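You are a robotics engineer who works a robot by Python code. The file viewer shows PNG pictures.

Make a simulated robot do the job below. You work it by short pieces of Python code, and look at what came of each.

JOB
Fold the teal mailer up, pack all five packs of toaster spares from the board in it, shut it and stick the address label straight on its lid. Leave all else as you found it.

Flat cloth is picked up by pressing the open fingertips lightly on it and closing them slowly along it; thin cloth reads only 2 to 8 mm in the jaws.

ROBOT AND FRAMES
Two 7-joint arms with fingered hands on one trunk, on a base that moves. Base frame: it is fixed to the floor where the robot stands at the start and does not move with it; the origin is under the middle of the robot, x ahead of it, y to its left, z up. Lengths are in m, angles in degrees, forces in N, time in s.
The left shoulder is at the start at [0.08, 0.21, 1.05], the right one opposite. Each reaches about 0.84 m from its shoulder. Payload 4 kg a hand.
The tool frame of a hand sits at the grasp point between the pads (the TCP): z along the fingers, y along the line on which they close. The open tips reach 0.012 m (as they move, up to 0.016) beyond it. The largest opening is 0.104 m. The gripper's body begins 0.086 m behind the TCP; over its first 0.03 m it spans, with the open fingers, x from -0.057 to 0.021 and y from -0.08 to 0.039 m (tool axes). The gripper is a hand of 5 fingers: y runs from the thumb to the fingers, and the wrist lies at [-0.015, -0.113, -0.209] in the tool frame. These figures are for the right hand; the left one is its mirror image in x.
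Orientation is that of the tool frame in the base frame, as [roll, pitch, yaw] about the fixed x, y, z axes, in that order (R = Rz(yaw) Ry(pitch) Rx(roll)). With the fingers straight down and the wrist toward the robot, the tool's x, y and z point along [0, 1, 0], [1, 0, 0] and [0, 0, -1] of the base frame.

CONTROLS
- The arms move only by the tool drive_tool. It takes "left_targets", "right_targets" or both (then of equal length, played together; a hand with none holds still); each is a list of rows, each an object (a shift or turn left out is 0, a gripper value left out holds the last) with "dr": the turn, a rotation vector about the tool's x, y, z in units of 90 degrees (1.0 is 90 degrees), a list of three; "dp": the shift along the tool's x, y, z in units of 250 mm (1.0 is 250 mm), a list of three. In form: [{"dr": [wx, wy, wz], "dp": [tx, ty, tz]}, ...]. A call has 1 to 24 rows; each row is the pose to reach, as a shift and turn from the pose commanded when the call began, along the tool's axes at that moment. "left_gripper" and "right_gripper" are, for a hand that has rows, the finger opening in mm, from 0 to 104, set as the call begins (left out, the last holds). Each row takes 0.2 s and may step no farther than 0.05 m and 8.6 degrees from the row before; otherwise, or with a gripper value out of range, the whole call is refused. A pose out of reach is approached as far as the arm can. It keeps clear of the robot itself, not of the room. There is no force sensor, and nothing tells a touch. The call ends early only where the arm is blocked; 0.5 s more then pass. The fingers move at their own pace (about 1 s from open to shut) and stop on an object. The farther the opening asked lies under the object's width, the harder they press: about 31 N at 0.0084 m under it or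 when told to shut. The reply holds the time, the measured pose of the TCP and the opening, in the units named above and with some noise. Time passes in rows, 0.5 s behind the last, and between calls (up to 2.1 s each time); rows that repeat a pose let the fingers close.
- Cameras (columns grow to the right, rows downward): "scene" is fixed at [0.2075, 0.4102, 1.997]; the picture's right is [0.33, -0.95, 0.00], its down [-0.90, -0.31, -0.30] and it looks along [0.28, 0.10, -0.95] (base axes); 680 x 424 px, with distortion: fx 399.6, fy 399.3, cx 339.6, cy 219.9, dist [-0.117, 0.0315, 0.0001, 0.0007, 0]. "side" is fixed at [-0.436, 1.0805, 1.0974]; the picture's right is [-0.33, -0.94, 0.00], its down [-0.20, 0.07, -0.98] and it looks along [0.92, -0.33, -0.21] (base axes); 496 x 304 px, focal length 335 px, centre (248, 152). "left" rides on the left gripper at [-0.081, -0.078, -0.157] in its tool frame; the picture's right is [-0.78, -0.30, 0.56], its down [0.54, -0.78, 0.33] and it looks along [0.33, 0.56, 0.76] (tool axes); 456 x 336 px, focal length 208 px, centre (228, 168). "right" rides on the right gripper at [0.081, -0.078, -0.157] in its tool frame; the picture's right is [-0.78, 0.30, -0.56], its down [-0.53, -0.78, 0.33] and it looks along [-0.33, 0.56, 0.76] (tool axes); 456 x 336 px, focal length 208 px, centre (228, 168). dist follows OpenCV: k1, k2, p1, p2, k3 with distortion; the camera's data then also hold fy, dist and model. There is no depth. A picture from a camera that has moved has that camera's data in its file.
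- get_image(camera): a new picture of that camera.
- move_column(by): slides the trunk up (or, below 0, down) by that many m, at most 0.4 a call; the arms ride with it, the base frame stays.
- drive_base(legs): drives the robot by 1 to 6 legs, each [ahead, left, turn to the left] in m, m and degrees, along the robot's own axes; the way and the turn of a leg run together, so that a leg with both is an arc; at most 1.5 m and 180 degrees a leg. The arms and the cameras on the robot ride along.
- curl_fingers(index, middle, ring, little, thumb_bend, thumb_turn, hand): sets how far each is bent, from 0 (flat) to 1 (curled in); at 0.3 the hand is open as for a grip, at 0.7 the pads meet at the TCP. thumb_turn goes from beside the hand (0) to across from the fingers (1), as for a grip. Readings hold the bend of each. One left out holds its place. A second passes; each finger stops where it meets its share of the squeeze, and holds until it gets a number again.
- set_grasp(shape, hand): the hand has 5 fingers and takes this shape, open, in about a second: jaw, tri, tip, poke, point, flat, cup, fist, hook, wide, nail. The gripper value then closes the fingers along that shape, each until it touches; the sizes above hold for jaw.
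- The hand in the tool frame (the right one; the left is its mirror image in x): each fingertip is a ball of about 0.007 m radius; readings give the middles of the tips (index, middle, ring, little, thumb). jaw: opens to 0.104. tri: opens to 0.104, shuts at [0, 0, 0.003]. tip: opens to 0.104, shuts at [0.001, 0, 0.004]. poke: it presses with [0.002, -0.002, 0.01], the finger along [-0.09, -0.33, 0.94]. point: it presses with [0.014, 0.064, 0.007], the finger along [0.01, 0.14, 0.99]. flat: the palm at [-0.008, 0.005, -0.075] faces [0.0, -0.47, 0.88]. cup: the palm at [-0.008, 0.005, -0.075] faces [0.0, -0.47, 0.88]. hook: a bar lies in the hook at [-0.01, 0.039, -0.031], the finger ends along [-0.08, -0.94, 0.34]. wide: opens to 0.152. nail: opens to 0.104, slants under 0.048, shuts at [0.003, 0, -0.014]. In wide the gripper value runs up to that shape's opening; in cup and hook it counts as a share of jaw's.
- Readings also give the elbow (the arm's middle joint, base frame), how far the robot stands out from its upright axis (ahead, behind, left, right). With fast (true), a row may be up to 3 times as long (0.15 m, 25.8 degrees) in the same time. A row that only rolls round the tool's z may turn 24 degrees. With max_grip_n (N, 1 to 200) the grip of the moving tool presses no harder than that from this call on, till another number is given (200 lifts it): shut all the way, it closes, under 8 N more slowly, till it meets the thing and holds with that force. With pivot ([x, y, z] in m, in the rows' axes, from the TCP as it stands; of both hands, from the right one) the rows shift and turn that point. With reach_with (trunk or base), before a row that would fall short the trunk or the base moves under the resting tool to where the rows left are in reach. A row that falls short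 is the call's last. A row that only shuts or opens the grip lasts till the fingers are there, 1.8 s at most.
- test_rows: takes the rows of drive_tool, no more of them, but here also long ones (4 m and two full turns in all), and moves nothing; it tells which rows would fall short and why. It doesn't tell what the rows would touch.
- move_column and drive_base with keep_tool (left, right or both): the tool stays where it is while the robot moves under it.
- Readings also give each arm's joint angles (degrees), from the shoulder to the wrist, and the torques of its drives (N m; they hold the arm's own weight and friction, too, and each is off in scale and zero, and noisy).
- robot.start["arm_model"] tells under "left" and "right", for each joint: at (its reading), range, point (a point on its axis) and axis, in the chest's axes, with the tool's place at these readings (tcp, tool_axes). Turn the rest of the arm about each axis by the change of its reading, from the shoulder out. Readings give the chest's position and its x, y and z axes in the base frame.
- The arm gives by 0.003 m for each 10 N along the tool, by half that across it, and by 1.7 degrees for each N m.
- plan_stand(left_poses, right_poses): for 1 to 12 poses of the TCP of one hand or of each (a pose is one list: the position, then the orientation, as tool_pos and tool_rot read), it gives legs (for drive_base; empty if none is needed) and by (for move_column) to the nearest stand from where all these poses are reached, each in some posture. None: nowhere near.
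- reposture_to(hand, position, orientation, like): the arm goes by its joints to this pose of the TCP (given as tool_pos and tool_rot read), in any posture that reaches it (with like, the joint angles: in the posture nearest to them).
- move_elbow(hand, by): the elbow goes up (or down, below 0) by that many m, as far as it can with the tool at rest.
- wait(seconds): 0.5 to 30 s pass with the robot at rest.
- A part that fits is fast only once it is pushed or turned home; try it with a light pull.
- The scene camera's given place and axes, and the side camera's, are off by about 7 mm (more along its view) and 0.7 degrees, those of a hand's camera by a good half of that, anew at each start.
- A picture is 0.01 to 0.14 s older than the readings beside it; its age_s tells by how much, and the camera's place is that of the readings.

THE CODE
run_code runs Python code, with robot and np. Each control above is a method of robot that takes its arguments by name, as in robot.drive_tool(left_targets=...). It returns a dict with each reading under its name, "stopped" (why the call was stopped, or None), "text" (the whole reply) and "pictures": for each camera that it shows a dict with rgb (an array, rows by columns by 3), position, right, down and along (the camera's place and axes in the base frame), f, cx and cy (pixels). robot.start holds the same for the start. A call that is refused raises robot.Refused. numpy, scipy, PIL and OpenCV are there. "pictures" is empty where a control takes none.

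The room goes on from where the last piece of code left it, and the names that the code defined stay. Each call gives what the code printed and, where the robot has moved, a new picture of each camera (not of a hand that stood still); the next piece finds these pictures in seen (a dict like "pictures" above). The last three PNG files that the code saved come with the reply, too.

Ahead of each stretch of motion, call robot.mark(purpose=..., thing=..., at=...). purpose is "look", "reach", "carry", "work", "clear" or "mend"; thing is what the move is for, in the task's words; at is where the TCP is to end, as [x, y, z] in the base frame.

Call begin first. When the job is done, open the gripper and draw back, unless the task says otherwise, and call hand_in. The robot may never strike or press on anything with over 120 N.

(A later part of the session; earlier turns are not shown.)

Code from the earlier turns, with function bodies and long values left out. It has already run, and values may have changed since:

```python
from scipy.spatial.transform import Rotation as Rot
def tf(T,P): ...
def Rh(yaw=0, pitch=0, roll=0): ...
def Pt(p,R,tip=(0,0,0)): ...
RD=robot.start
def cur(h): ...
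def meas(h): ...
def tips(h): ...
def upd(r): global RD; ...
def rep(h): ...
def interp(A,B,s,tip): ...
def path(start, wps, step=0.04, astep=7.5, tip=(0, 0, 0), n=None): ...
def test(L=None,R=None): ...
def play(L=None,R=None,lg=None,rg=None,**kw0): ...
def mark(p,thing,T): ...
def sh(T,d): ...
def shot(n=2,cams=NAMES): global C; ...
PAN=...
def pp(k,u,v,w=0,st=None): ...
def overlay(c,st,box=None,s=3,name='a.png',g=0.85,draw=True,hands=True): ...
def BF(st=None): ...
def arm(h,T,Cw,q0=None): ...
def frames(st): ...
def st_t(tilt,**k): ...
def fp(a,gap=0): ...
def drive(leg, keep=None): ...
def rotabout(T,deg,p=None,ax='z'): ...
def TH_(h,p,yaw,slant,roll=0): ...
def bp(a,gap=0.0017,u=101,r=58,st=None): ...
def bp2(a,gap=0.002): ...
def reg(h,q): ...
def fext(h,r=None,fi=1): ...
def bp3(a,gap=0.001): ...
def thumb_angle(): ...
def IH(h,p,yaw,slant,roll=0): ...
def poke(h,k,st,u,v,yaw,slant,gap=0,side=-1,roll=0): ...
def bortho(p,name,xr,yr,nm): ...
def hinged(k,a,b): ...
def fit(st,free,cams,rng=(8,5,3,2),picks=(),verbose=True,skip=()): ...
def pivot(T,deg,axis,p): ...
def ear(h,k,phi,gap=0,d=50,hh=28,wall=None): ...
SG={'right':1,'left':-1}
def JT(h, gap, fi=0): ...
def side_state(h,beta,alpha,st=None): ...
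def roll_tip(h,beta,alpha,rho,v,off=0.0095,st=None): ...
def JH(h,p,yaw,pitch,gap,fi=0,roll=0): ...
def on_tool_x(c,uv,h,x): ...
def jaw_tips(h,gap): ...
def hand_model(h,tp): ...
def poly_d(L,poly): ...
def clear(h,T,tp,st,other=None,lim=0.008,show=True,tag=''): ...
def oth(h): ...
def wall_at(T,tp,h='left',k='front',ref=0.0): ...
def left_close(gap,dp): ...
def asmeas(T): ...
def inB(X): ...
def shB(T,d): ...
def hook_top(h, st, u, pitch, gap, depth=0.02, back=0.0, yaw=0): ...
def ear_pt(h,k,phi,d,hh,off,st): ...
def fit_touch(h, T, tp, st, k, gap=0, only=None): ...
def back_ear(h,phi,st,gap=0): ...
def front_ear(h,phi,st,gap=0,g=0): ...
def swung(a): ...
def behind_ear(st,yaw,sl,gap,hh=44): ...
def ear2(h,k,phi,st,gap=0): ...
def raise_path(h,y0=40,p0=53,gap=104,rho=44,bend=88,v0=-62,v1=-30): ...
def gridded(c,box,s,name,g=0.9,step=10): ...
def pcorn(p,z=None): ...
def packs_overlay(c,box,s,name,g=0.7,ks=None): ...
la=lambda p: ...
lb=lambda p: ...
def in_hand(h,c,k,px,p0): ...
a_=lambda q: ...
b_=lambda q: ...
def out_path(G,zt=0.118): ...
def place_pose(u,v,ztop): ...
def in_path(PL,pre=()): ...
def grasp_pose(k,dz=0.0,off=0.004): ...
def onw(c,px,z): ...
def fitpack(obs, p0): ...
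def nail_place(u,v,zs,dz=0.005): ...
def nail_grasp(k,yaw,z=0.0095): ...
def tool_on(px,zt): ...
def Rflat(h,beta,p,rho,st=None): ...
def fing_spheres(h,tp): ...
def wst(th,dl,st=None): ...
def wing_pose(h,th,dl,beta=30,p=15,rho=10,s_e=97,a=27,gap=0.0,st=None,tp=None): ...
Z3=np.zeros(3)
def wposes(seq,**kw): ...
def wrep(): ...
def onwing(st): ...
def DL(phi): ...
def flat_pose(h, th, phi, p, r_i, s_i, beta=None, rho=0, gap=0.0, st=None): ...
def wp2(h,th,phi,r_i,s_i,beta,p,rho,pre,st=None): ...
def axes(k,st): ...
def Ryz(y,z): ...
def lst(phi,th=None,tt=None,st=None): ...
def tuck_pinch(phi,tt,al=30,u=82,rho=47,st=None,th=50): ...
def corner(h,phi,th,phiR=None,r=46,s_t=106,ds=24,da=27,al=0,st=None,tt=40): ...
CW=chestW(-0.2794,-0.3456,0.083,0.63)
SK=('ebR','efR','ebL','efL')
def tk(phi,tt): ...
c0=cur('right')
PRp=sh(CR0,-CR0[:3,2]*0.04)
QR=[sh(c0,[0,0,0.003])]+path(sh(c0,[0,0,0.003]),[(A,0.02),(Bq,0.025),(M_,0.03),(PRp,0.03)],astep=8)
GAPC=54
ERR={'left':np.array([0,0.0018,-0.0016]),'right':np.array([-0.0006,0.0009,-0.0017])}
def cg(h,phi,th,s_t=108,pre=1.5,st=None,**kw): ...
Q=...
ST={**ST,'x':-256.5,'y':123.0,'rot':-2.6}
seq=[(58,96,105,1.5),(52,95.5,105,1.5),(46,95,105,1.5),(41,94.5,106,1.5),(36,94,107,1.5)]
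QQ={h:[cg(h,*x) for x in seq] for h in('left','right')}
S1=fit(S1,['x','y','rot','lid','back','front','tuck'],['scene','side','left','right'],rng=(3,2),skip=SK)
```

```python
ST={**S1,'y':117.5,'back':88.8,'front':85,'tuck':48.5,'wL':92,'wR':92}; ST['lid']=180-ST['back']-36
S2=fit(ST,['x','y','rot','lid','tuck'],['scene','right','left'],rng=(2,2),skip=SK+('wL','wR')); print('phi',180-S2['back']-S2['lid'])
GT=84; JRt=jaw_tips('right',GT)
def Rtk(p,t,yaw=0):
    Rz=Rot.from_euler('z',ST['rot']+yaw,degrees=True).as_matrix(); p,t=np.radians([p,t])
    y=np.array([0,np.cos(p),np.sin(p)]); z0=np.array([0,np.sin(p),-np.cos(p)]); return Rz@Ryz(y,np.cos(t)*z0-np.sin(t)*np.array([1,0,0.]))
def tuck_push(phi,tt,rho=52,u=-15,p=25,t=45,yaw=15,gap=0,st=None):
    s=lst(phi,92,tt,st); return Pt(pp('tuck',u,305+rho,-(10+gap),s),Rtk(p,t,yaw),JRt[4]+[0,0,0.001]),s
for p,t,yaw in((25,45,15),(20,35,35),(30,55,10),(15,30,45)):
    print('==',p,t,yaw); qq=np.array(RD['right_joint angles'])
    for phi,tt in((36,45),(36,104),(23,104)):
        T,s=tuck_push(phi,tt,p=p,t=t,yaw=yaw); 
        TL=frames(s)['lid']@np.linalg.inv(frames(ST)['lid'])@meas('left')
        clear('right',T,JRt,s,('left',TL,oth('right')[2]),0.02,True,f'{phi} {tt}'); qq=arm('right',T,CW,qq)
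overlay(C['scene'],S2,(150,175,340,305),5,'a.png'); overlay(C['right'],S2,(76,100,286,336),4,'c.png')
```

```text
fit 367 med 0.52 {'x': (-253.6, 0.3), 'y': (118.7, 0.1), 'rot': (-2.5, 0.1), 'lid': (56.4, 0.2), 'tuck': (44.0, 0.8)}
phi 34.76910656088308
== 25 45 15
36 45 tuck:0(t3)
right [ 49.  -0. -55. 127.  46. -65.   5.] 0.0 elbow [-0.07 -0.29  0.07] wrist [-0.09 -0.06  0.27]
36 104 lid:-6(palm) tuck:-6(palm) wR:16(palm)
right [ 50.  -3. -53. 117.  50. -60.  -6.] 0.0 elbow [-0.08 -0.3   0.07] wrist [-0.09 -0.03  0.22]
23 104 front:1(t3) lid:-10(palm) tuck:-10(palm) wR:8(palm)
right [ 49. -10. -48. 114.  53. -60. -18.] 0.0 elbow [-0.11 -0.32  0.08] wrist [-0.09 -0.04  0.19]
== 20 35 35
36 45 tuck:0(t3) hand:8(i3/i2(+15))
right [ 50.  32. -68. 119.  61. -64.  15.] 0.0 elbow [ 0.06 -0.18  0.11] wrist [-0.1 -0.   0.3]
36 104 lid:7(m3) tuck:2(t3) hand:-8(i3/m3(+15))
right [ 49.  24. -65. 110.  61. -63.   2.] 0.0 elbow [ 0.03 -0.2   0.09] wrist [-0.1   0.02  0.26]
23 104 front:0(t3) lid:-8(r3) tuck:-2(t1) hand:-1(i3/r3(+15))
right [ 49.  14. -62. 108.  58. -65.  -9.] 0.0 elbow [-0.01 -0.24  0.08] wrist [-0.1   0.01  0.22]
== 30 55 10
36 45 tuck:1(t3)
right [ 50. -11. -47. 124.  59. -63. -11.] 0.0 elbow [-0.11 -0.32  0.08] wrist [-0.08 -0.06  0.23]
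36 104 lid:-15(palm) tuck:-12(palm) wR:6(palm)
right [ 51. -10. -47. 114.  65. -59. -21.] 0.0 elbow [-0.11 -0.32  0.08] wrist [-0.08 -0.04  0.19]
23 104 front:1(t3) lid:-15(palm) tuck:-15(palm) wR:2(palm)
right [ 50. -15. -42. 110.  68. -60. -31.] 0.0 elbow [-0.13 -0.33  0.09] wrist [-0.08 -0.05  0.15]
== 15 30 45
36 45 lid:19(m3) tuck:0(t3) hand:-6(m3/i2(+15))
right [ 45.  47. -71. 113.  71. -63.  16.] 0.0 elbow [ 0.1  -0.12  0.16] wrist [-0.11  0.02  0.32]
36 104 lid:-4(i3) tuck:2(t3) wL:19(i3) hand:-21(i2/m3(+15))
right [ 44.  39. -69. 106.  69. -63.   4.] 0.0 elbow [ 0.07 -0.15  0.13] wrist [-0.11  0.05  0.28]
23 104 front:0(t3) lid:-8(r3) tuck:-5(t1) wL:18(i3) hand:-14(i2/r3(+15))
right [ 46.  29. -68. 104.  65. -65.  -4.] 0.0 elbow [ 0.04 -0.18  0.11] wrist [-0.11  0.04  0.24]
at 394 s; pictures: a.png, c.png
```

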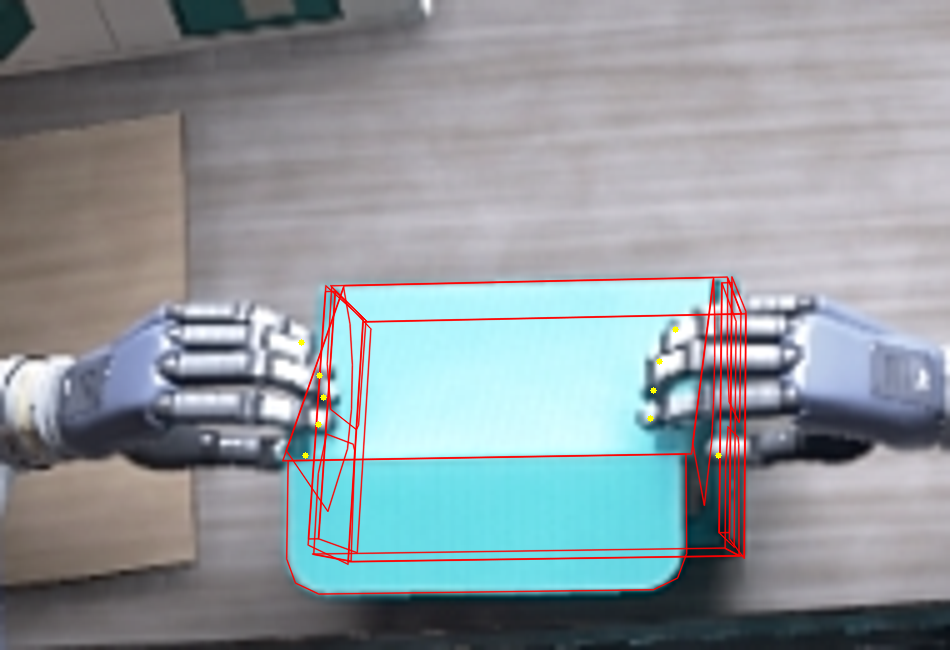

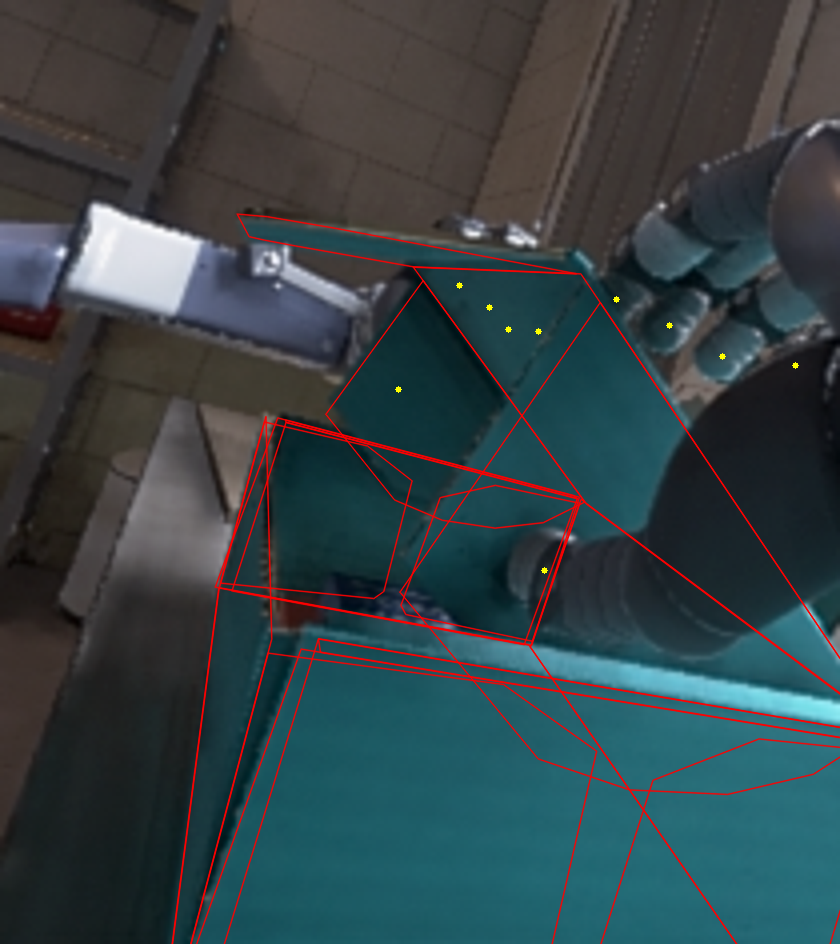

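```python
def setv(k,old,new):
    e=list(PAN[k]); P_=e[2].copy(); P_[np.abs(P_[:,1]-old/1000)<1e-4,1]=new/1000; e[2]=P_; PAN[k]=tuple(e)
setv('lid',305,307.5); setv('tuck',305,307.5); setv('wL',297,303); setv('wR',297,303)
e=list(PAN['tuck']); e[1]=((0,307.5),(0,1)); PAN['tuck']=tuple(e); LV=307.5
ST={**S2,'tuck':48}; ST['lid']=180-ST['back']-36.3
print(np.round(pp('lid',0,LV,0,ST)-pp('tuck',0,LV,0,ST),5))
S2=fit(ST,['x','y','rot','lid','tuck'],['scene','right','left'],rng=(3,2),skip=SK+('wL','wR')); print('phi',180-S2['back']-S2['lid'])
overlay(C['scene'],S2,(150,175,340,305),5,'a.png'); overlay(C['right'],S2,(76,100,286,336),4,'c.png')
def tuck_push(phi,tt,rho=50,u=-15,p=25,t=45,yaw=15,gap=0,st=None,G=104):
    s=lst(phi,92,tt,st); return Pt(pp('tuck',u,LV+rho,-(10+gap),s),Rtk(p,t,yaw),jaw_tips('right',G)[4]+[0,0,0.001]),s
res=[]; tl=oth('right')[2]; GL=np.linalg.inv(frames(ST)['lid'])@meas('left')
for p in(20,30,40,50):
  for t in(10,25,40,55):
    for yaw in(0,15,30,45,60):
        m=1; 
        for phi,tt in((36,104),(25,104)):
            T,s=tuck_push(phi,tt,p=p,t=t,yaw=yaw); S_,N_=hand_model('right',jaw_tips('right',104)); X=tf(T,S_[:,:3]); keep=np.array([n!='t3' for n in N_])
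            for k in('lid','tuck','front','wR','oR','sR'):
                d=poly_d(tf(np.linalg.inv(frames(s)[k]),X[keep]),PAN[k][2])-S_[keep,3]-0.0011; m=min(m,d.min())
            r=clear('right',T,jaw_tips('right',104),s,('left',frames(s)['lid']@GL,tl),show=False); m=min(m,r['hand'][0]+0.005)
        w=tf(T,[-0.015,-0.113,-0.209])[0]; res.append((round(m*1000),p,t,yaw,np.round(w,2).tolist(),round(np.linalg.norm(w-[-0.069,-0.266,0.372]),2)))
for r in sorted(res,reverse=True)[:25]: print(r)
```

```text
[0. 0. 0.]
fit 340 med 0.52 {'x': (-253.5, 0.3), 'y': (118.8, 0.1), 'rot': (-2.5, 0.1), 'lid': (54.7, 0.1), 'tuck': (49.9, 0.5)}
phi 36.452697548832276
(17, 50, 10, 0, [-0.23, -0.16, 0.19], np.float64(0.27))
(16, 50, 25, 0, [-0.18, -0.14, 0.17], np.float64(0.26))
(16, 50, 10, 15, [-0.18, -0.14, 0.19], np.float64(0.25))
(16, 40, 10, 0, [-0.23, -0.14, 0.22], np.float64(0.26))
(15, 40, 25, 0, [-0.18, -0.13, 0.2], np.float64(0.24))
(15, 40, 10, 15, [-0.18, -0.12, 0.22], np.float64(0.24))
(14, 50, 25, 15, [-0.13, -0.11, 0.17], np.float64(0.26))
(14, 50, 10, 30, [-0.14, -0.11, 0.19], np.float64(0.25))
(14, 30, 10, 0, [-0.23, -0.11, 0.25], np.float64(0.25))
(13, 50, 40, 0, [-0.13, -0.12, 0.15], np.float64(0.27))
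(13, 30, 25, 0, [-0.17, -0.1, 0.23], np.float64(0.24))
(13, 30, 10, 15, [-0.19, -0.1, 0.25], np.float64(0.24))
(12, 40, 25, 15, [-0.14, -0.1, 0.2], np.float64(0.25))
(12, 40, 10, 30, [-0.15, -0.09, 0.22], np.float64(0.24))
(12, 20, 10, 0, [-0.23, -0.08, 0.27], np.float64(0.26))
(11, 30, 25, 15, [-0.14, -0.07, 0.23], np.float64(0.25))
(11, 20, 25, 0, [-0.17, -0.08, 0.25], np.float64(0.25))
(11, 20, 10, 15, [-0.2, -0.07, 0.27], np.float64(0.26))
(10, 50, 25, 30, [-0.1, -0.07, 0.17], np.float64(0.28))
(10, 50, 10, 45, [-0.1, -0.07, 0.19], np.float64(0.27))
(9, 40, 25, 30, [-0.11, -0.06, 0.2], np.float64(0.27))
(9, 20, 25, 15, [-0.15, -0.05, 0.25], np.float64(0.26))
(8, 40, 40, 0, [-0.13, -0.11, 0.18], np.float64(0.26))
(6, 50, 25, 45, [-0.08, -0.02, 0.17], np.float64(0.31))
(6, 50, 10, 60, [-0.08, -0.02, 0.19], np.float64(0.31))
at 394 s; pictures: a.png, c.png
```

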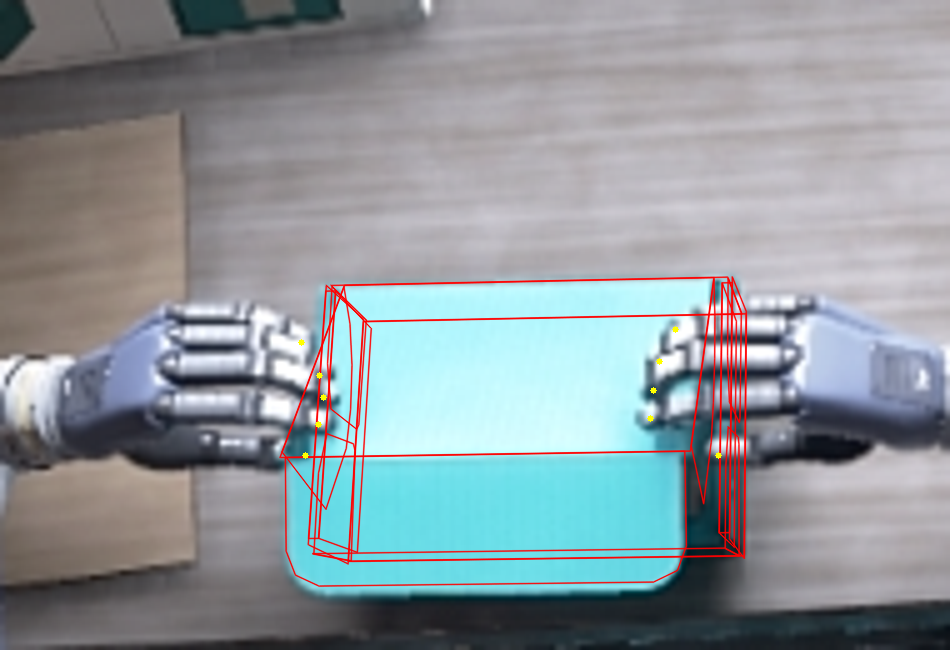

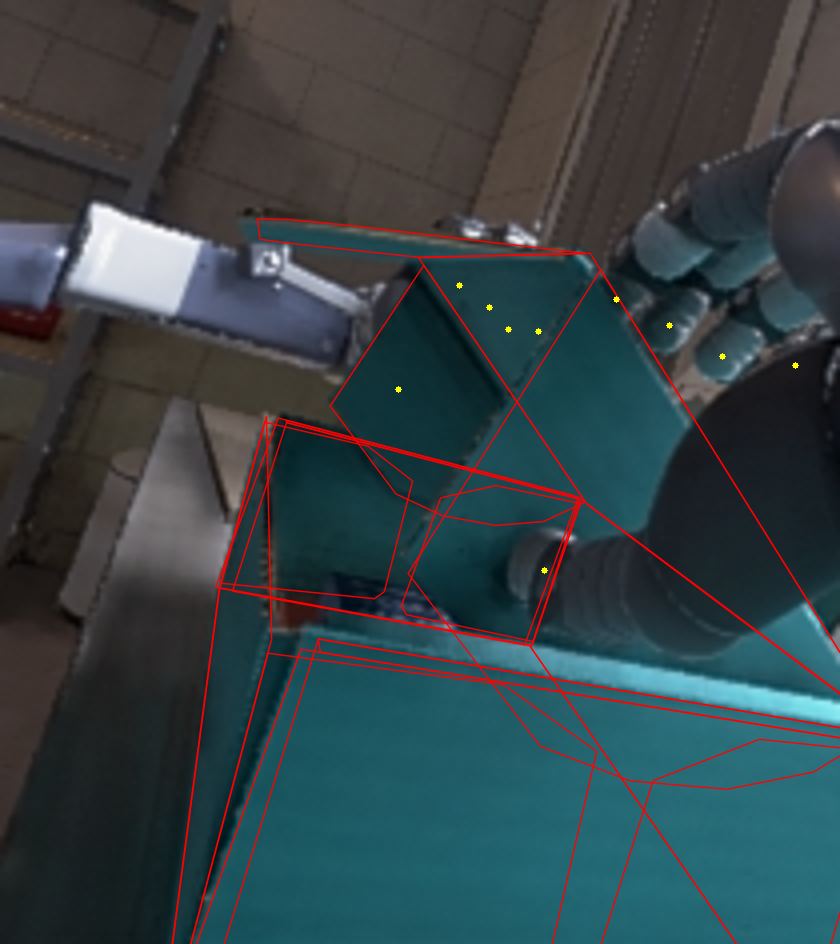

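```python
e=list(PAN['tuck']); P_=e[2].copy(); P_[P_[:,1]>0.33,1]+=0.0025; e[2]=P_; PAN['tuck']=tuple(e)
ST={**S2,'tuck':48.5}; phi0=180-ST['back']-ST['lid']
KW=dict(p=35,t=15,yaw=22,u=-12)
def tpush(phi,tt,rho=50,gap=0,st=None): return sh(tuck_push(phi,tt,rho=rho,gap=gap,st=st,**KW)[0],[-0.0005,0,0.0025])
c0=cur('right'); O1=shB(c0,[36,0,6])
Hh=tpush(phi0,48,gap=14)
M1=interp(O1,Hh,0.35,Z3); M1[:3,3]=tf(BF(),[0.150,-0.045,0.205])[0]
M2=interp(O1,Hh,0.8,Z3); M2[:3,3]=Hh[:3,3]+[0.05,0,0.022]
R1=path(c0,[O1],n=2); R2=path(O1,[M1,M2,Hh],step=0.035,astep=8)
# left: roll about the index tip
cl=cur('left'); it=tf(np.linalg.inv(meas('left')),tips('left')); es=axes('lid',ST)[1]; Pi=tf(cl,it[0])[0]
def rollL(a,du=0):
    R=Rot.from_rotvec(-es*np.radians(a)).as_matrix(); return shB(Pt(Pi,R@cl[:3,:3],it[0]),[du,0,0])
n=len(R2); L2=[rollL(40*min(1,(i+1)/7),5*min(1,(i+1)/7)) for i in range(n)]
print(n,'thumb after roll',inB(tf(L2[-1],it[4])),inB(tf(L2[-1],it)))
for i,T in enumerate(R1): clear('right',T,jaw_tips('right',54),ST,None,0.02,True,f'a{i}')
for i,(T,TL) in enumerate(zip(R2,L2)):
    clear('right',T,jaw_tips('right',104),ST,('left',TL,it),0.025,True,f'{i} R'); 
clear('left',L2[-1],it,ST,None,0.02,True,'L')
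seq=[(phi0,60),(phi0,75),(phi0,90),(phi0,104),(30,104),(24,104)]
R3=[tpush(*x) for x in seq]; GL=np.linalg.inv(frames(ST)['lid'])@L2[-1]; L3=[frames(lst(x[0]))['lid']@GL for x in seq]
test(L=[cl]*2+L2+L3,R=R1+R2+R3)
qq=np.array(RD['right_joint angles'])
for T in(R2[-1],R3[3],R3[-1]): qq=arm('right',T,CW,qq)
qq=np.array(RD['left_joint angles'])
for T in(L2[-1],L3[-1],frames(lst(0))['lid']@GL): qq=arm('left',T,CW,qq)
```

```text
9 thumb after roll [[-140.3  -16.4  130.6]] [[ -90.6  -26.6  164.1]
 [ -86.6  -11.   157.7]
 [ -89.1    5.   153.4]
 [ -87.9   24.8  159.7]
 [-140.3  -16.4  130.6]]
a0 lid:2(i3) tuck:11(i3) wR:5(i3)
a1 lid:8(i3) tuck:15(i3) wR:8(i3)
0 R 
1 R 
2 R 
3 R tuck:23(t3)
4 R tuck:7(t3)
5 R tuck:18(t3)
6 R 
7 R 
8 R tuck:17(t3)
L lid:-4(i3) tuck:10(i3) wL:13(i3)
every row is in reach
left fingertips at the last pose, as now bent (base frame): [[0.291, 0.814, 0.897], [0.308, 0.817, 0.895], [0.323, 0.825, 0.894], [0.34, 0.83, 0.904], [0.29, 0.868, 0.867]]
right fingertips at the last pose, as now bent (base frame): [[0.334, 0.784, 0.904], [0.348, 0.773, 0.903], [0.36, 0.761, 0.902], [0.37, 0.746, 0.909], [0.296, 0.741, 0.865]]
right [ 31.  10. -61. 136.   5. -68.  19.] 0.0 elbow [-0.03 -0.24  0.08] wrist [-0.15 -0.11  0.32]
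right [ 38.  -5. -59. 128.  11. -53.  -1.] 0.0 elbow [-0.08 -0.3   0.07] wrist [-0.15 -0.08  0.26]
right [ 38. -16. -53. 125.  16. -47. -16.] 0.0 elbow [-0.11 -0.35  0.09] wrist [-0.15 -0.09  0.23]
left [ 34.  62. -67.  57. 126. -99. -72.] 0.0 elbow [-0.65 -0.06  0.23] wrist [-0.55  0.22  0.25]
left [ 41.  59. -70.  69. 121. -92. -80.] 0.0 elbow [-0.67 -0.09  0.21] wrist [-0.55  0.18  0.25]
left [ 54.  48. -74.  85. 106. -83. -98.] 0.0 elbow [-0.68 -0.16  0.17] wrist [-0.56  0.11  0.22]
at 394 s; pictures: scene, side
```

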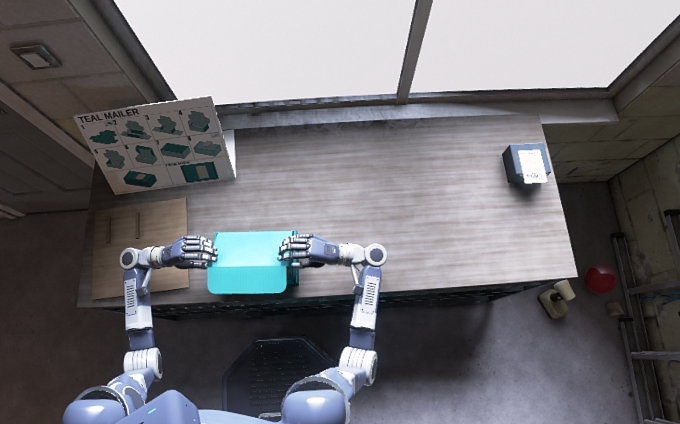

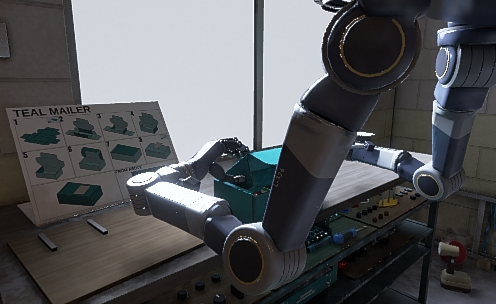

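```python
M1=sh(M1,[0.008,0,0.018]); M2=sh(M2,[0,0,0.012]); Hh=tpush(phi0,48,gap=18)
R2=path(O1,[M1,M2,Hh],step=0.036,astep=8); n=len(R2); L2=[rollL(40*min(1,(i+1)/7),5*min(1,(i+1)/7)) for i in range(n)]
print(n,[round(clear('right',T,jaw_tips('right',104),ST,None,show=False)['tuck'][0]*1000) for T in R2])
mark('reach','tuck flap of the mailer lid',Hh)
play(R=R1); play(L=L2,R=R2,rg=104)
for h in QQ: rep(h); print(fext(h))
shot(3)
S1=fit(ST,['x','y','rot','lid','tuck'],['scene','side','left','right'],rng=(8,5,3,2),skip=SK+('wL','wR')); print('phi',180-S1['back']-S1['lid'])
for h in QQ: clear(h,meas(h),tf(np.linalg.inv(meas(h)),tips(h)),S1,None,0.025,True,h)
overlay(C['scene'],S1,(150,195,340,325),5,'a.png')
overlay(C['left'],S1,None,2,'b.png'); overlay(C['right'],S1,None,2,'c.png')
```

```text
9 [48, 60, 60, 33, 22, 32, 43, 34, 21]
left t 397.8 tcp [-368.5  110.   146.5] err [ 1.3  3.3 -2.4] [-0.1 -0.2  0.3] gap 0.0542 bend [0.49, 0.49, 0.5, 0.49, 0.5, 1.0]
   q [26.6, 52.8, -41.7, 58.7, 106.3, -108.3, -66.3] tau [0.97, 11.88, 2.04, 3.77, 0.8, -0.41, 0.12] elbow [-0.6  -0.07  0.18]
   tips [[-339.2, 99.1, 163.5], [-334.3, 114.8, 158.6], [-331.5, 130.7, 156.1], [-330.3, 150.2, 162.8], [-396.4, 112.3, 125.7]]
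[3.2 0.7 0.7]
right t 397.8 tcp [-283.1   64.1  222.8] err [ 1.6  0.2 -3.1] [-0.1 -0.2  0.1] gap 0.0983 bend [0.3, 0.3, 0.3, 0.31, 0.34, 0.97]
   q [33.1, 11.1, -63.0, 137.1, 5.4, -68.4, 19.5] tau [-0.22, 1.44, 1.15, 6.36, -0.18, 1.14, -0.13] elbow [-0.03 -0.23  0.08]
   tips [[-305.8, 107.4, 256.1], [-291.8, 116.2, 251.1], [-276.5, 124.0, 250.4], [-253.8, 119.4, 262.1], [-267.3, 19.1, 186.7]]
[-5.6  9.2 -0.9]
fit 320 med 0.68 {'x': (-252.8, 0.2), 'y': (115.9, 0.3), 'rot': (-2.6, 0.2), 'lid': (53.8, 0.2), 'tuck': (46.1, 0.4)}
phi 37.36152131304786
left lid:-3(i3) tuck:15(i3) wL:18(i3)
right tuck:13(t3)
at 398 s; pictures: scene, right, left, side, a.png, b.png, c.png
```

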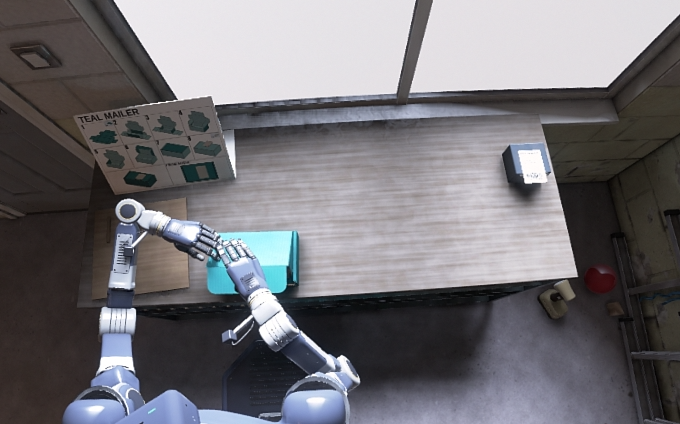

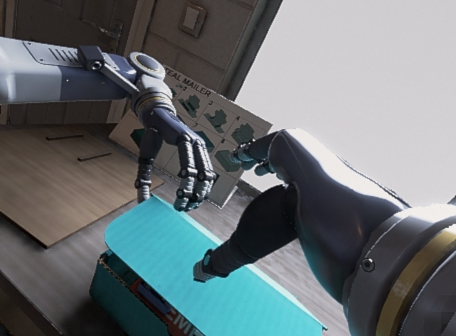

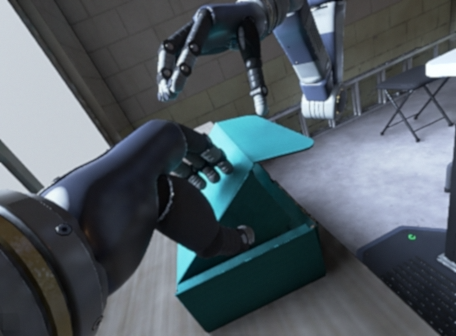

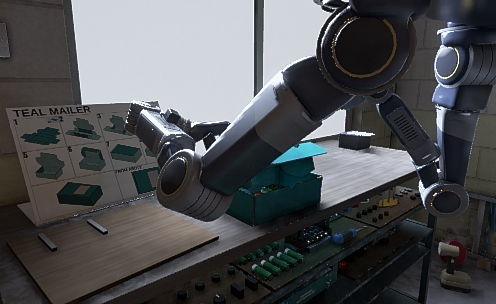

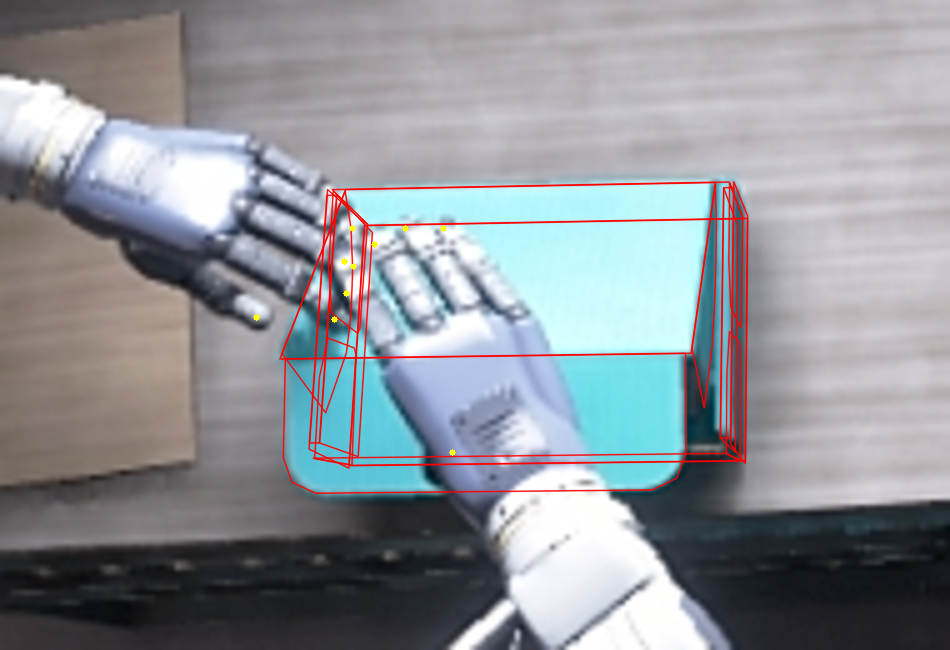

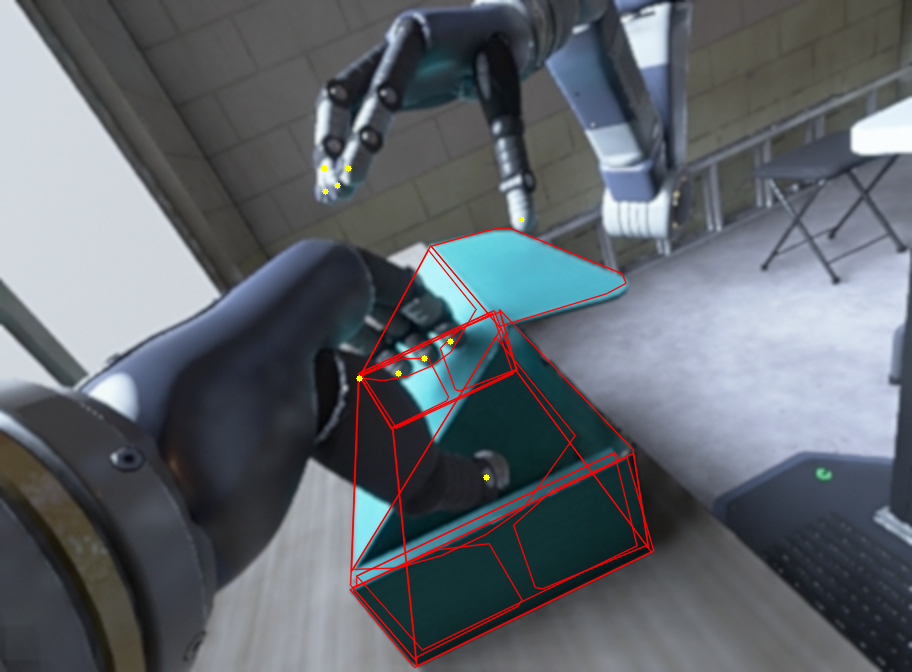

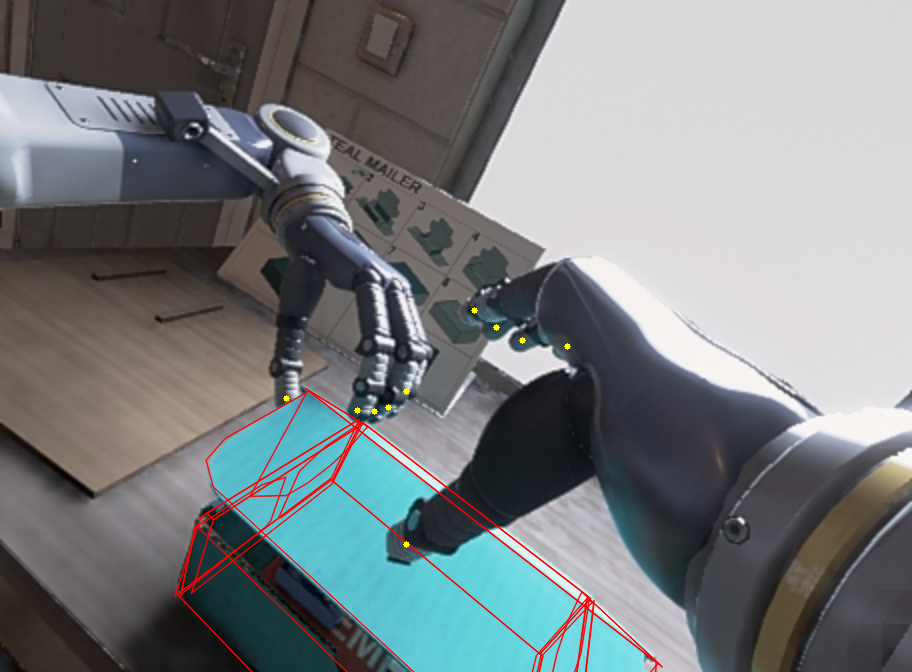

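```python
ST={**ST,'x':-253.2,'y':117.5}; phi0=36.5; ST['lid']=180-ST['back']-phi0
KW['u']=-6
seq=[(phi0,47),(phi0,59),(phi0,71),(phi0,83),(phi0,95),(phi0,106)]
R3=[tpush(*x) for x in seq]
for T,x in zip(R3,seq): clear('right',T,jaw_tips('right',104),lst(x[0],92,x[1]),oth('right'),0.02,True,f'{x}')
mark('work','tuck flap of the mailer lid',R3[-1])
play(R=R3)
for h in QQ: rep(h); print(fext(h))
shot(3)
S1=fit(lst(36,92,100),['x','y','rot','lid','tuck'],['scene','side','left','right'],rng=(10,8,5,3,2),skip=SK+('wL','wR')); print('phi',180-S1['back']-S1['lid'])
for h in QQ: clear(h,meas(h),tf(np.linalg.inv(meas(h)),tips(h)),S1,None,0.025,True,h)
overlay(C['side'],S1,(200,125,340,235),6,'a.png')
overlay(C['left'],S1,(160,90,350,336),3.5,'b.png'); overlay(C['right'],S1,None,2,'c.png')
```

```text
(36.5, 47) tuck:2(t3)
(36.5, 59) tuck:2(t3) hand:13(i3/m1(+15))
(36.5, 71) tuck:2(t3) hand:5(i3/m1(+15))
(36.5, 83) tuck:2(t3) hand:-1(i3/m1(+15))
(36.5, 95) tuck:2(t3) hand:-3(i3/m1(+15))
(36.5, 106) tuck:2(t3) hand:-2(i3/m1(+15))
left t 399.5 tcp [-369.   108.2  146.6] err [ 0.7  1.5 -2.3] [ 0.1 -0.1  0.2] gap 0.0538 bend [0.49, 0.49, 0.5, 0.49, 0.5, 1.0]
   q [26.7, 52.8, -41.8, 58.8, 106.2, -108.3, -66.4] tau [0.41, 12.72, 2.7, 3.98, 1.29, 0.03, 0.17] elbow [-0.61 -0.07  0.18]
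   tips [[-340.2, 96.5, 162.5], [-334.8, 112.9, 158.6], [-332.0, 128.8, 156.2], [-330.7, 148.3, 162.9], [-397.0, 110.6, 125.8]]
[ 1.7 -0.5 -1.5]
right t 399.5 tcp [-275.4   90.7  161.5] err [ 1.8  0.6 -3.8] [-0.3 -0.2  0.2] gap 0.0969 bend [0.3, 0.3, 0.3, 0.31, 0.35, 0.97]
   q [39.9, -6.9, -57.8, 128.5, 14.4, -54.3, -5.6] tau [-0.18, -0.17, 0.65, 6.58, 0.07, 0.99, -0.25] elbow [-0.09 -0.32  0.07]
   tips [[-298.1, 134.1, 194.6], [-284.2, 142.9, 189.6], [-268.8, 150.8, 188.9], [-246.1, 146.1, 200.6], [-260.2, 44.7, 126.0]]
[-5.8  9.1 -0.4]
fit 291 med 0.42 {'x': (-251.4, 0.2), 'y': (141.8, 0.2), 'rot': (-3.1, 0.1), 'lid': (60.9, 0.1), 'tuck': (72.5, 0.3)}
phi 30.332495729469564
left lid:-3(i3) tuck:-3(i3) wL:18(i3)
right tuck:-3(t3)
at 405 s; pictures: scene, right, side, a.png, b.png, c.png
```

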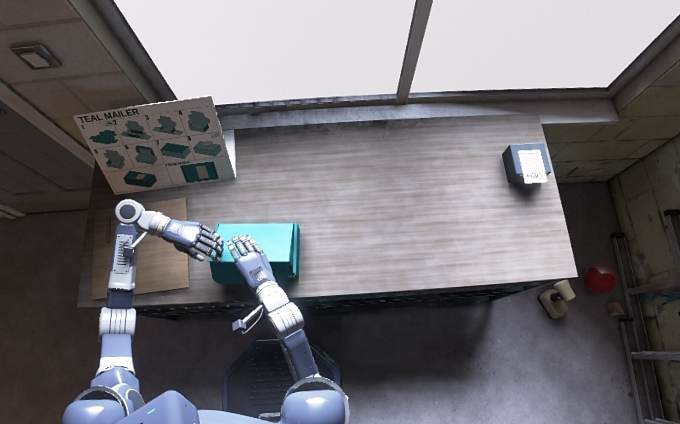

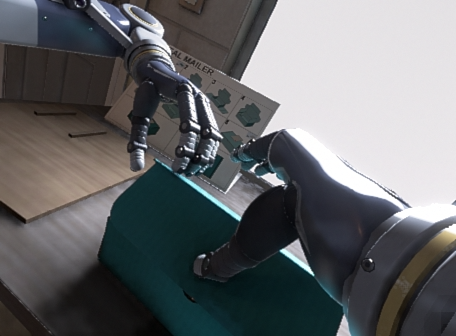

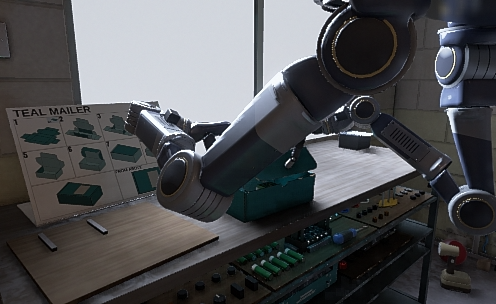

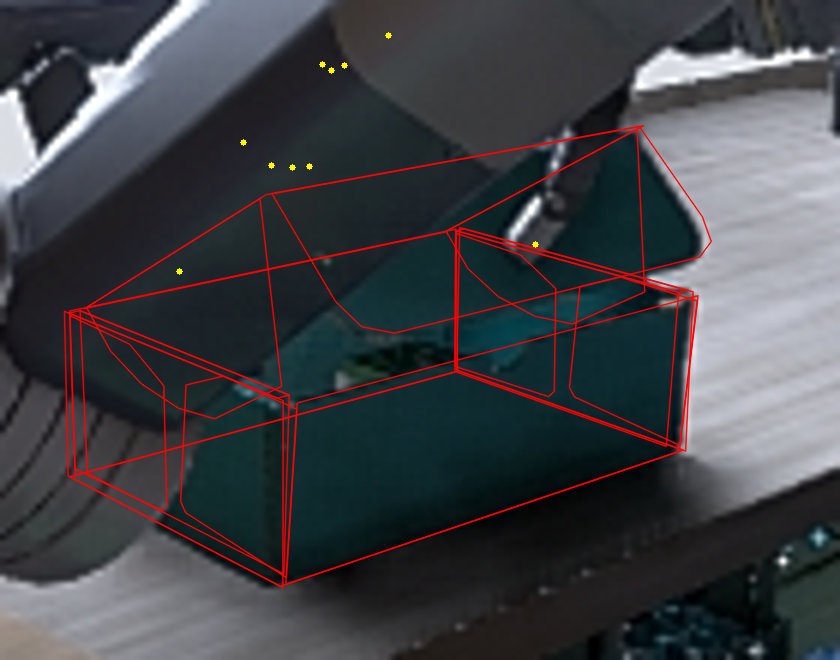

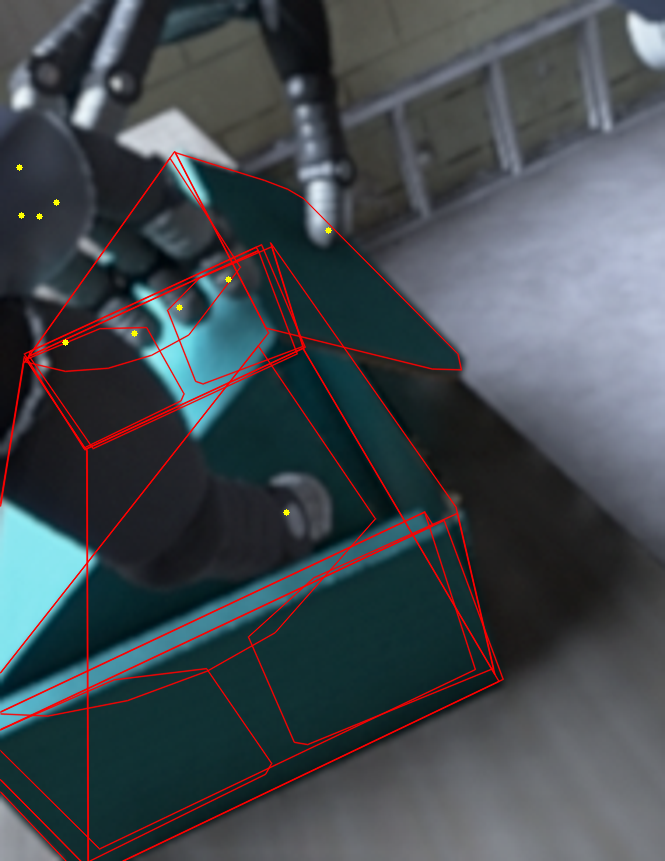

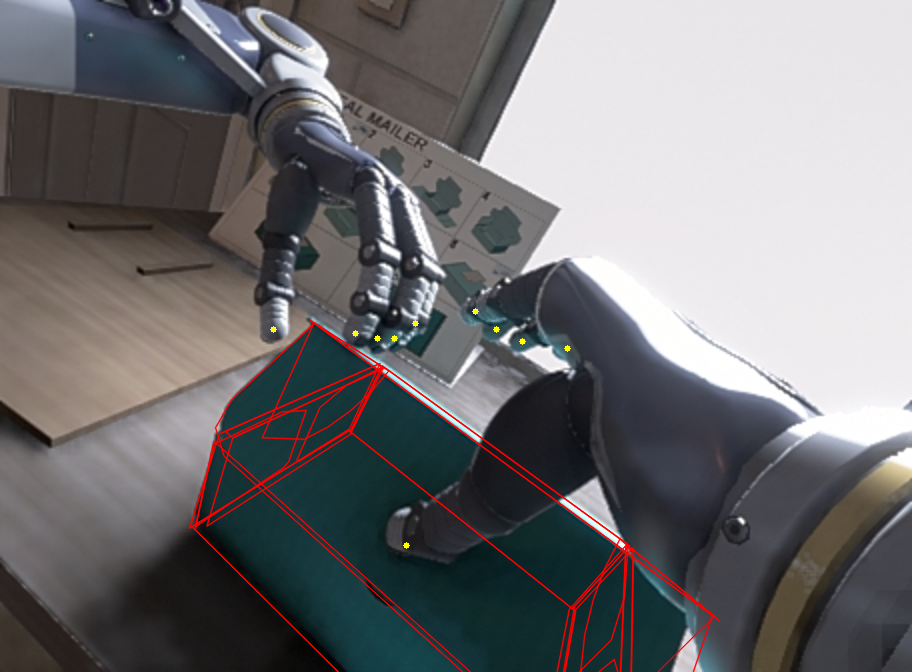

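```python
S2=fit(S1,['x','y','rot','lid','tuck','front'],['scene','side','left','right'],rng=(3,2),skip=SK+('wL','wR')); print('phi',180-S2['back']-S2['lid'])
ST=dict(S2); phi0=180-ST['back']-ST['lid']
Mr=meas('right'); tr=tf(np.linalg.inv(Mr),tips('right')); print(np.round(tr*1000,1)); print('thumb on tuck',np.round(tf(np.linalg.inv(frames(ST)['tuck']),tips('right')[4])*1000-[0,LV,0],1))
uT=tf(np.linalg.inv(frames(ST)['tuck']),tips('right')[4])[0,0]*1000
def tp3(phi,tt,rho,st=None,w=8.5,R=None):
    s=lst(phi,92,tt,st); return Pt(pp('tuck',uT,LV+rho,-w,s),Mr[:3,:3] if R is None else R,tr[4]),s
for g in(54,40,25,10):
    tq=jaw_tips('right',g).copy(); tq[4]=tr[4]
    for phi,tt,rho in((phi0,ST['tuck'],41),(31,104,46),(23,104,46)):
        T,s=tp3(phi,tt,rho); X=tf(np.linalg.inv(frames(s)['lid']),tf(T,tq))*1000-[0,154.5,0]
        print(g,round(phi),round(tt),'u,s,w',np.round(X[:4]).astype(int).tolist())
T,s=tp3(23,104,46); clear('right',T,tq,s,None,0.02,True,'end'); print(inB(pp('tuck',0,379.5,0,s)),inB(pp('front',0,-154.5,0,s)))
```

```text
fit 284 med 0.36 {'x': (-251.3, 0.2), 'y': (142.1, 0.2), 'rot': (-3.1, 0.1), 'lid': (61.5, 0.2), 'tuck': (71.8, 0.3), 'front': (84.1, 0.3)}
phi 29.6897855360342
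[[  6.4  58.7   2.1]
 [-10.7  58.8   3.9]
 [-27.7  60.2   1.3]
 [-42.6  57.  -19.7]
 [  0.8 -60.1   1.9]]
thumb on tuck [[-3.6 50.7 -8.2]]
54 30 72 u,s,w [[-39, 140, -44], [-25, 130, -45], [-9, 124, -48], [10, 126, -56]]
54 31 104 u,s,w [[-39, 118, -35], [-25, 109, -36], [-9, 102, -39], [10, 105, -47]]
54 23 104 u,s,w [[-39, 107, -29], [-25, 97, -29], [-9, 91, -32], [10, 92, -40]]
40 30 72 u,s,w [[-37, 142, -38], [-23, 133, -39], [-7, 127, -42], [12, 129, -50]]
40 31 104 u,s,w [[-37, 120, -28], [-23, 111, -30], [-7, 105, -33], [12, 107, -41]]
40 23 104 u,s,w [[-37, 110, -23], [-23, 101, -24], [-7, 94, -26], [12, 95, -34]]
25 30 72 u,s,w [[-34, 145, -32], [-20, 136, -33], [-4, 130, -36], [15, 132, -44]]
25 31 104 u,s,w [[-34, 123, -22], [-20, 114, -23], [-4, 107, -26], [15, 110, -34]]
25 23 104 u,s,w [[-34, 114, -17], [-20, 104, -17], [-4, 98, -20], [15, 99, -28]]
10 30 72 u,s,w [[-32, 148, -25], [-18, 139, -26], [-2, 132, -29], [17, 135, -37]]
10 31 104 u,s,w [[-32, 126, -15], [-18, 116, -17], [-2, 110, -20], [17, 113, -28]]
10 23 104 u,s,w [[-32, 117, -11], [-18, 108, -11], [-2, 101, -14], [17, 103, -22]]
end front:6(t3) lid:0(i3) tuck:-1(t3)
[[  0.  -73.8  66.8]] [[  0.  -84.7  77.7]]
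at 405 s; pictures: none, as the robot has not moved
```

```python
tq=jaw_tips('right',12).copy(); tq[4]=tr[4]; OR=('right',Mr,tq)
JL=jaw_tips('left',54); cl=cur('left')
Rb=Rh(-90+ST['rot']-2.0,14)
def backstop(gap):
    T=Pt(tf(BF(),[-0.022,0.11,0.052])[0],Rb)
    for it_ in range(6):
        d=clear('left',T,JL,ST,None,show=False)['back'][0]; T=shB(T,[0,-(d-gap)*1000,0])
    return T
BS=backstop(0.001); BA=shB(BS,[0,9,0])
U1=shB(cl,[-6,10,20]); U2=interp(cl,BS,0.55,Z3); U2[:3,3]=tf(BF(),[-0.075,0.065,0.150])[0]; U3=shB(BA,[-5,3,50])
LP=path(cl,[(U1,0.025),(U2,0.035),(U3,0.035),(BA,0.025),(BS,0.01)],astep=8)
for i,T in enumerate(LP): clear('left',T,JL,ST,OR,0.022,True,f'{i} {inB(T[:3,3])[0]}')
print(inB(tf(BS,JL)))
arm('left',BS,CW,np.array(RD['left_joint angles'])); test(L=LP)
```

```text
0 [-122.4  -31.7  168.9] hand:20(m2/i2(+15))
1 [-108.3   -3.   163.3] lid:20(t3) wL:20(t3) hand:20(i2/i2(+15))
2 [-94.2  25.7 157.7] lid:20(t3) wL:20(t3)
3 [-80.2  54.4 152.1] 
4 [-62.8  76.1 137.8] 
5 [-43.6  93.7 118.6] back:22(t3) lid:22(t3)
6 [-26.7 108.6  98.7] 
7 [-24.4 107.3  75.7] back:14(i3) lid:14(i3)
8 [-22.1 105.9  52.7] back:10(i2) lid:10(i2)
9 [-22.   96.8  52. ] back:1(i2) lid:1(i2)
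[[ 11.7  89.7  56.3]
 [ 12.3 106.6  56.3]
 [ 11.9 123.7  60.2]
 [  9.1 138.8  73.8]
 [-54.2  98.   40.9]]
left [  7.  65. -55.  34.  99. -76. -84.] 0.0 elbow [-0.54 -0.01  0.23] wrist [-0.43  0.27  0.23]
every row is in reach
left fingertips at the last pose, as now bent (base frame): [[0.473, 0.772, 0.815], [0.489, 0.777, 0.815], [0.504, 0.783, 0.819], [0.519, 0.788, 0.831], [0.458, 0.838, 0.799]]
at 407 s; pictures: scene, side
```

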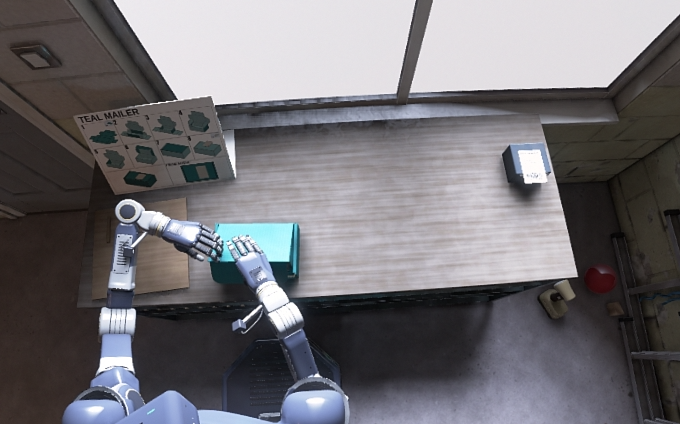

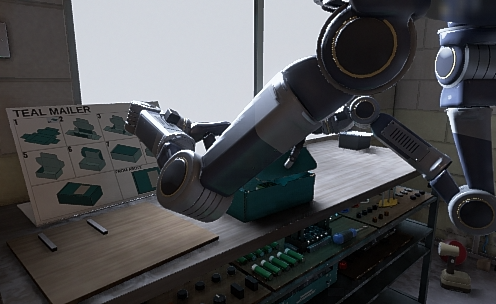

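```python
Rb=Rh(-90+ST['rot']+4.0,12)
def backstop(gap):
    T=Pt(tf(BF(),[-0.016,0.11,0.057])[0],Rb)
    for it_ in range(6):
        d=clear('left',T,JL,ST,None,show=False)['back'][0]; T=shB(T,[0,-(d-gap)*1000,0])
    return T
BS=sh(backstop(0.0005),[0,-0.0015,0.0015]); BA=shB(BS,[0,10,0]); print(inB(tf(BS,JL)))
U2=interp(cl,BS,0.55,Z3); U2[:3,3]=tf(BF(),[-0.075,0.065,0.152])[0]; U3=shB(BA,[-5,3,48])
LP=path(cl,[(U1,0.025),(U2,0.035),(U3,0.035),(BA,0.025),(BS,0.01)],astep=8)
mark('mend','hold the mailer tray from behind',BS)
upd(robot.curl_fingers(index=0.65,middle=0.65,ring=0.65,little=0.65,hand='right')); rep('right')
play(L=LP); rep('left'); rep('right')
shot(3)
S1=fit(ST,['x','y','rot','lid','tuck'],['scene','side','left','right'],rng=(8,5,3,2),skip=SK+('wL','wR')); print('phi',180-S1['back']-S1['lid'])
for h in QQ: clear(h,meas(h),tf(np.linalg.inv(meas(h)),tips(h)),S1,None,0.025,True,h)
overlay(C['side'],S1,(200,125,340,235),6,'a.png')
overlay(C['left'],S1,None,2,'b.png'); overlay(C['right'],S1,None,2,'c.png')
```

```text
[[ 18.5  89.4  61.7]
 [ 17.3 106.4  61.7]
 [ 15.3 123.3  65.6]
 [ 11.4 138.1  79.3]
 [-48.5  90.8  48.5]]
right t 409.5 tcp [-275.5   91.   161.5] err [ 1.7  0.9 -3.8] [-0.2 -0.3  0.2] gap 0.0599 bend [0.58, 0.64, 0.65, 0.56, 0.37, 0.98]
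   q [39.9, -7.0, -57.8, 128.4, 14.4, -54.1, -5.8] tau [-0.4, 0.16, 0.21, 7.32, 0.16, 0.94, -0.22] elbow [-0.09 -0.31  0.08]
   tips [[-289.0, 105.9, 168.2], [-271.1, 108.5, 164.9], [-256.3, 114.8, 163.7], [-238.4, 127.7, 174.2], [-261.2, 49.1, 128.2]]
left t 411.9 tcp [-262.7  237.2   58.3] err [-0.6  1.4 -0.2] [-0.   0.   0.1] gap 0.0538 bend [0.49, 0.49, 0.5, 0.49, 0.5, 1.0]
   q [9.4, 59.7, -49.2, 45.9, 86.6, -74.1, -71.3] tau [0.08, 15.21, 3.01, 3.68, 1.09, 0.14, 0.12] elbow [-0.55 -0.02  0.21]
   tips [[-228.4, 231.2, 60.8], [-228.2, 248.9, 62.0], [-229.8, 264.9, 65.0], [-230.4, 280.9, 77.9], [-296.1, 236.5, 47.8]]
right t 411.9 tcp [-275.3   90.8  161.7] err [ 2.   0.7 -3.6] [-0.2 -0.1  0.2] gap 0.054 bend [0.65, 0.65, 0.65, 0.65, 0.37, 0.99]
   q [39.8, -7.3, -57.6, 128.4, 14.5, -54.0, -6.1] tau [-0.34, 0.03, 0.47, 6.71, 0.18, 1.01, -0.18] elbow [-0.09 -0.31  0.08]
   tips [[-285.4, 100.0, 167.1], [-270.8, 108.3, 165.1], [-256.0, 114.6, 163.9], [-237.6, 117.5, 171.0], [-261.4, 48.0, 129.7]]
fit 276 med 0.52 {'x': (-252.5, 0.2), 'y': (146.6, 0.2), 'rot': (-4.5, 0.1), 'lid': (61.8, 0.1), 'tuck': (74.2, 1.1)}
phi 29.444872457143227
left back:-6(t2) lid:-5(t2)
right lid:4(i3) tuck:4(t3)
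at 412 s; pictures: scene, right, left, side, a.png, b.png, c.png
```

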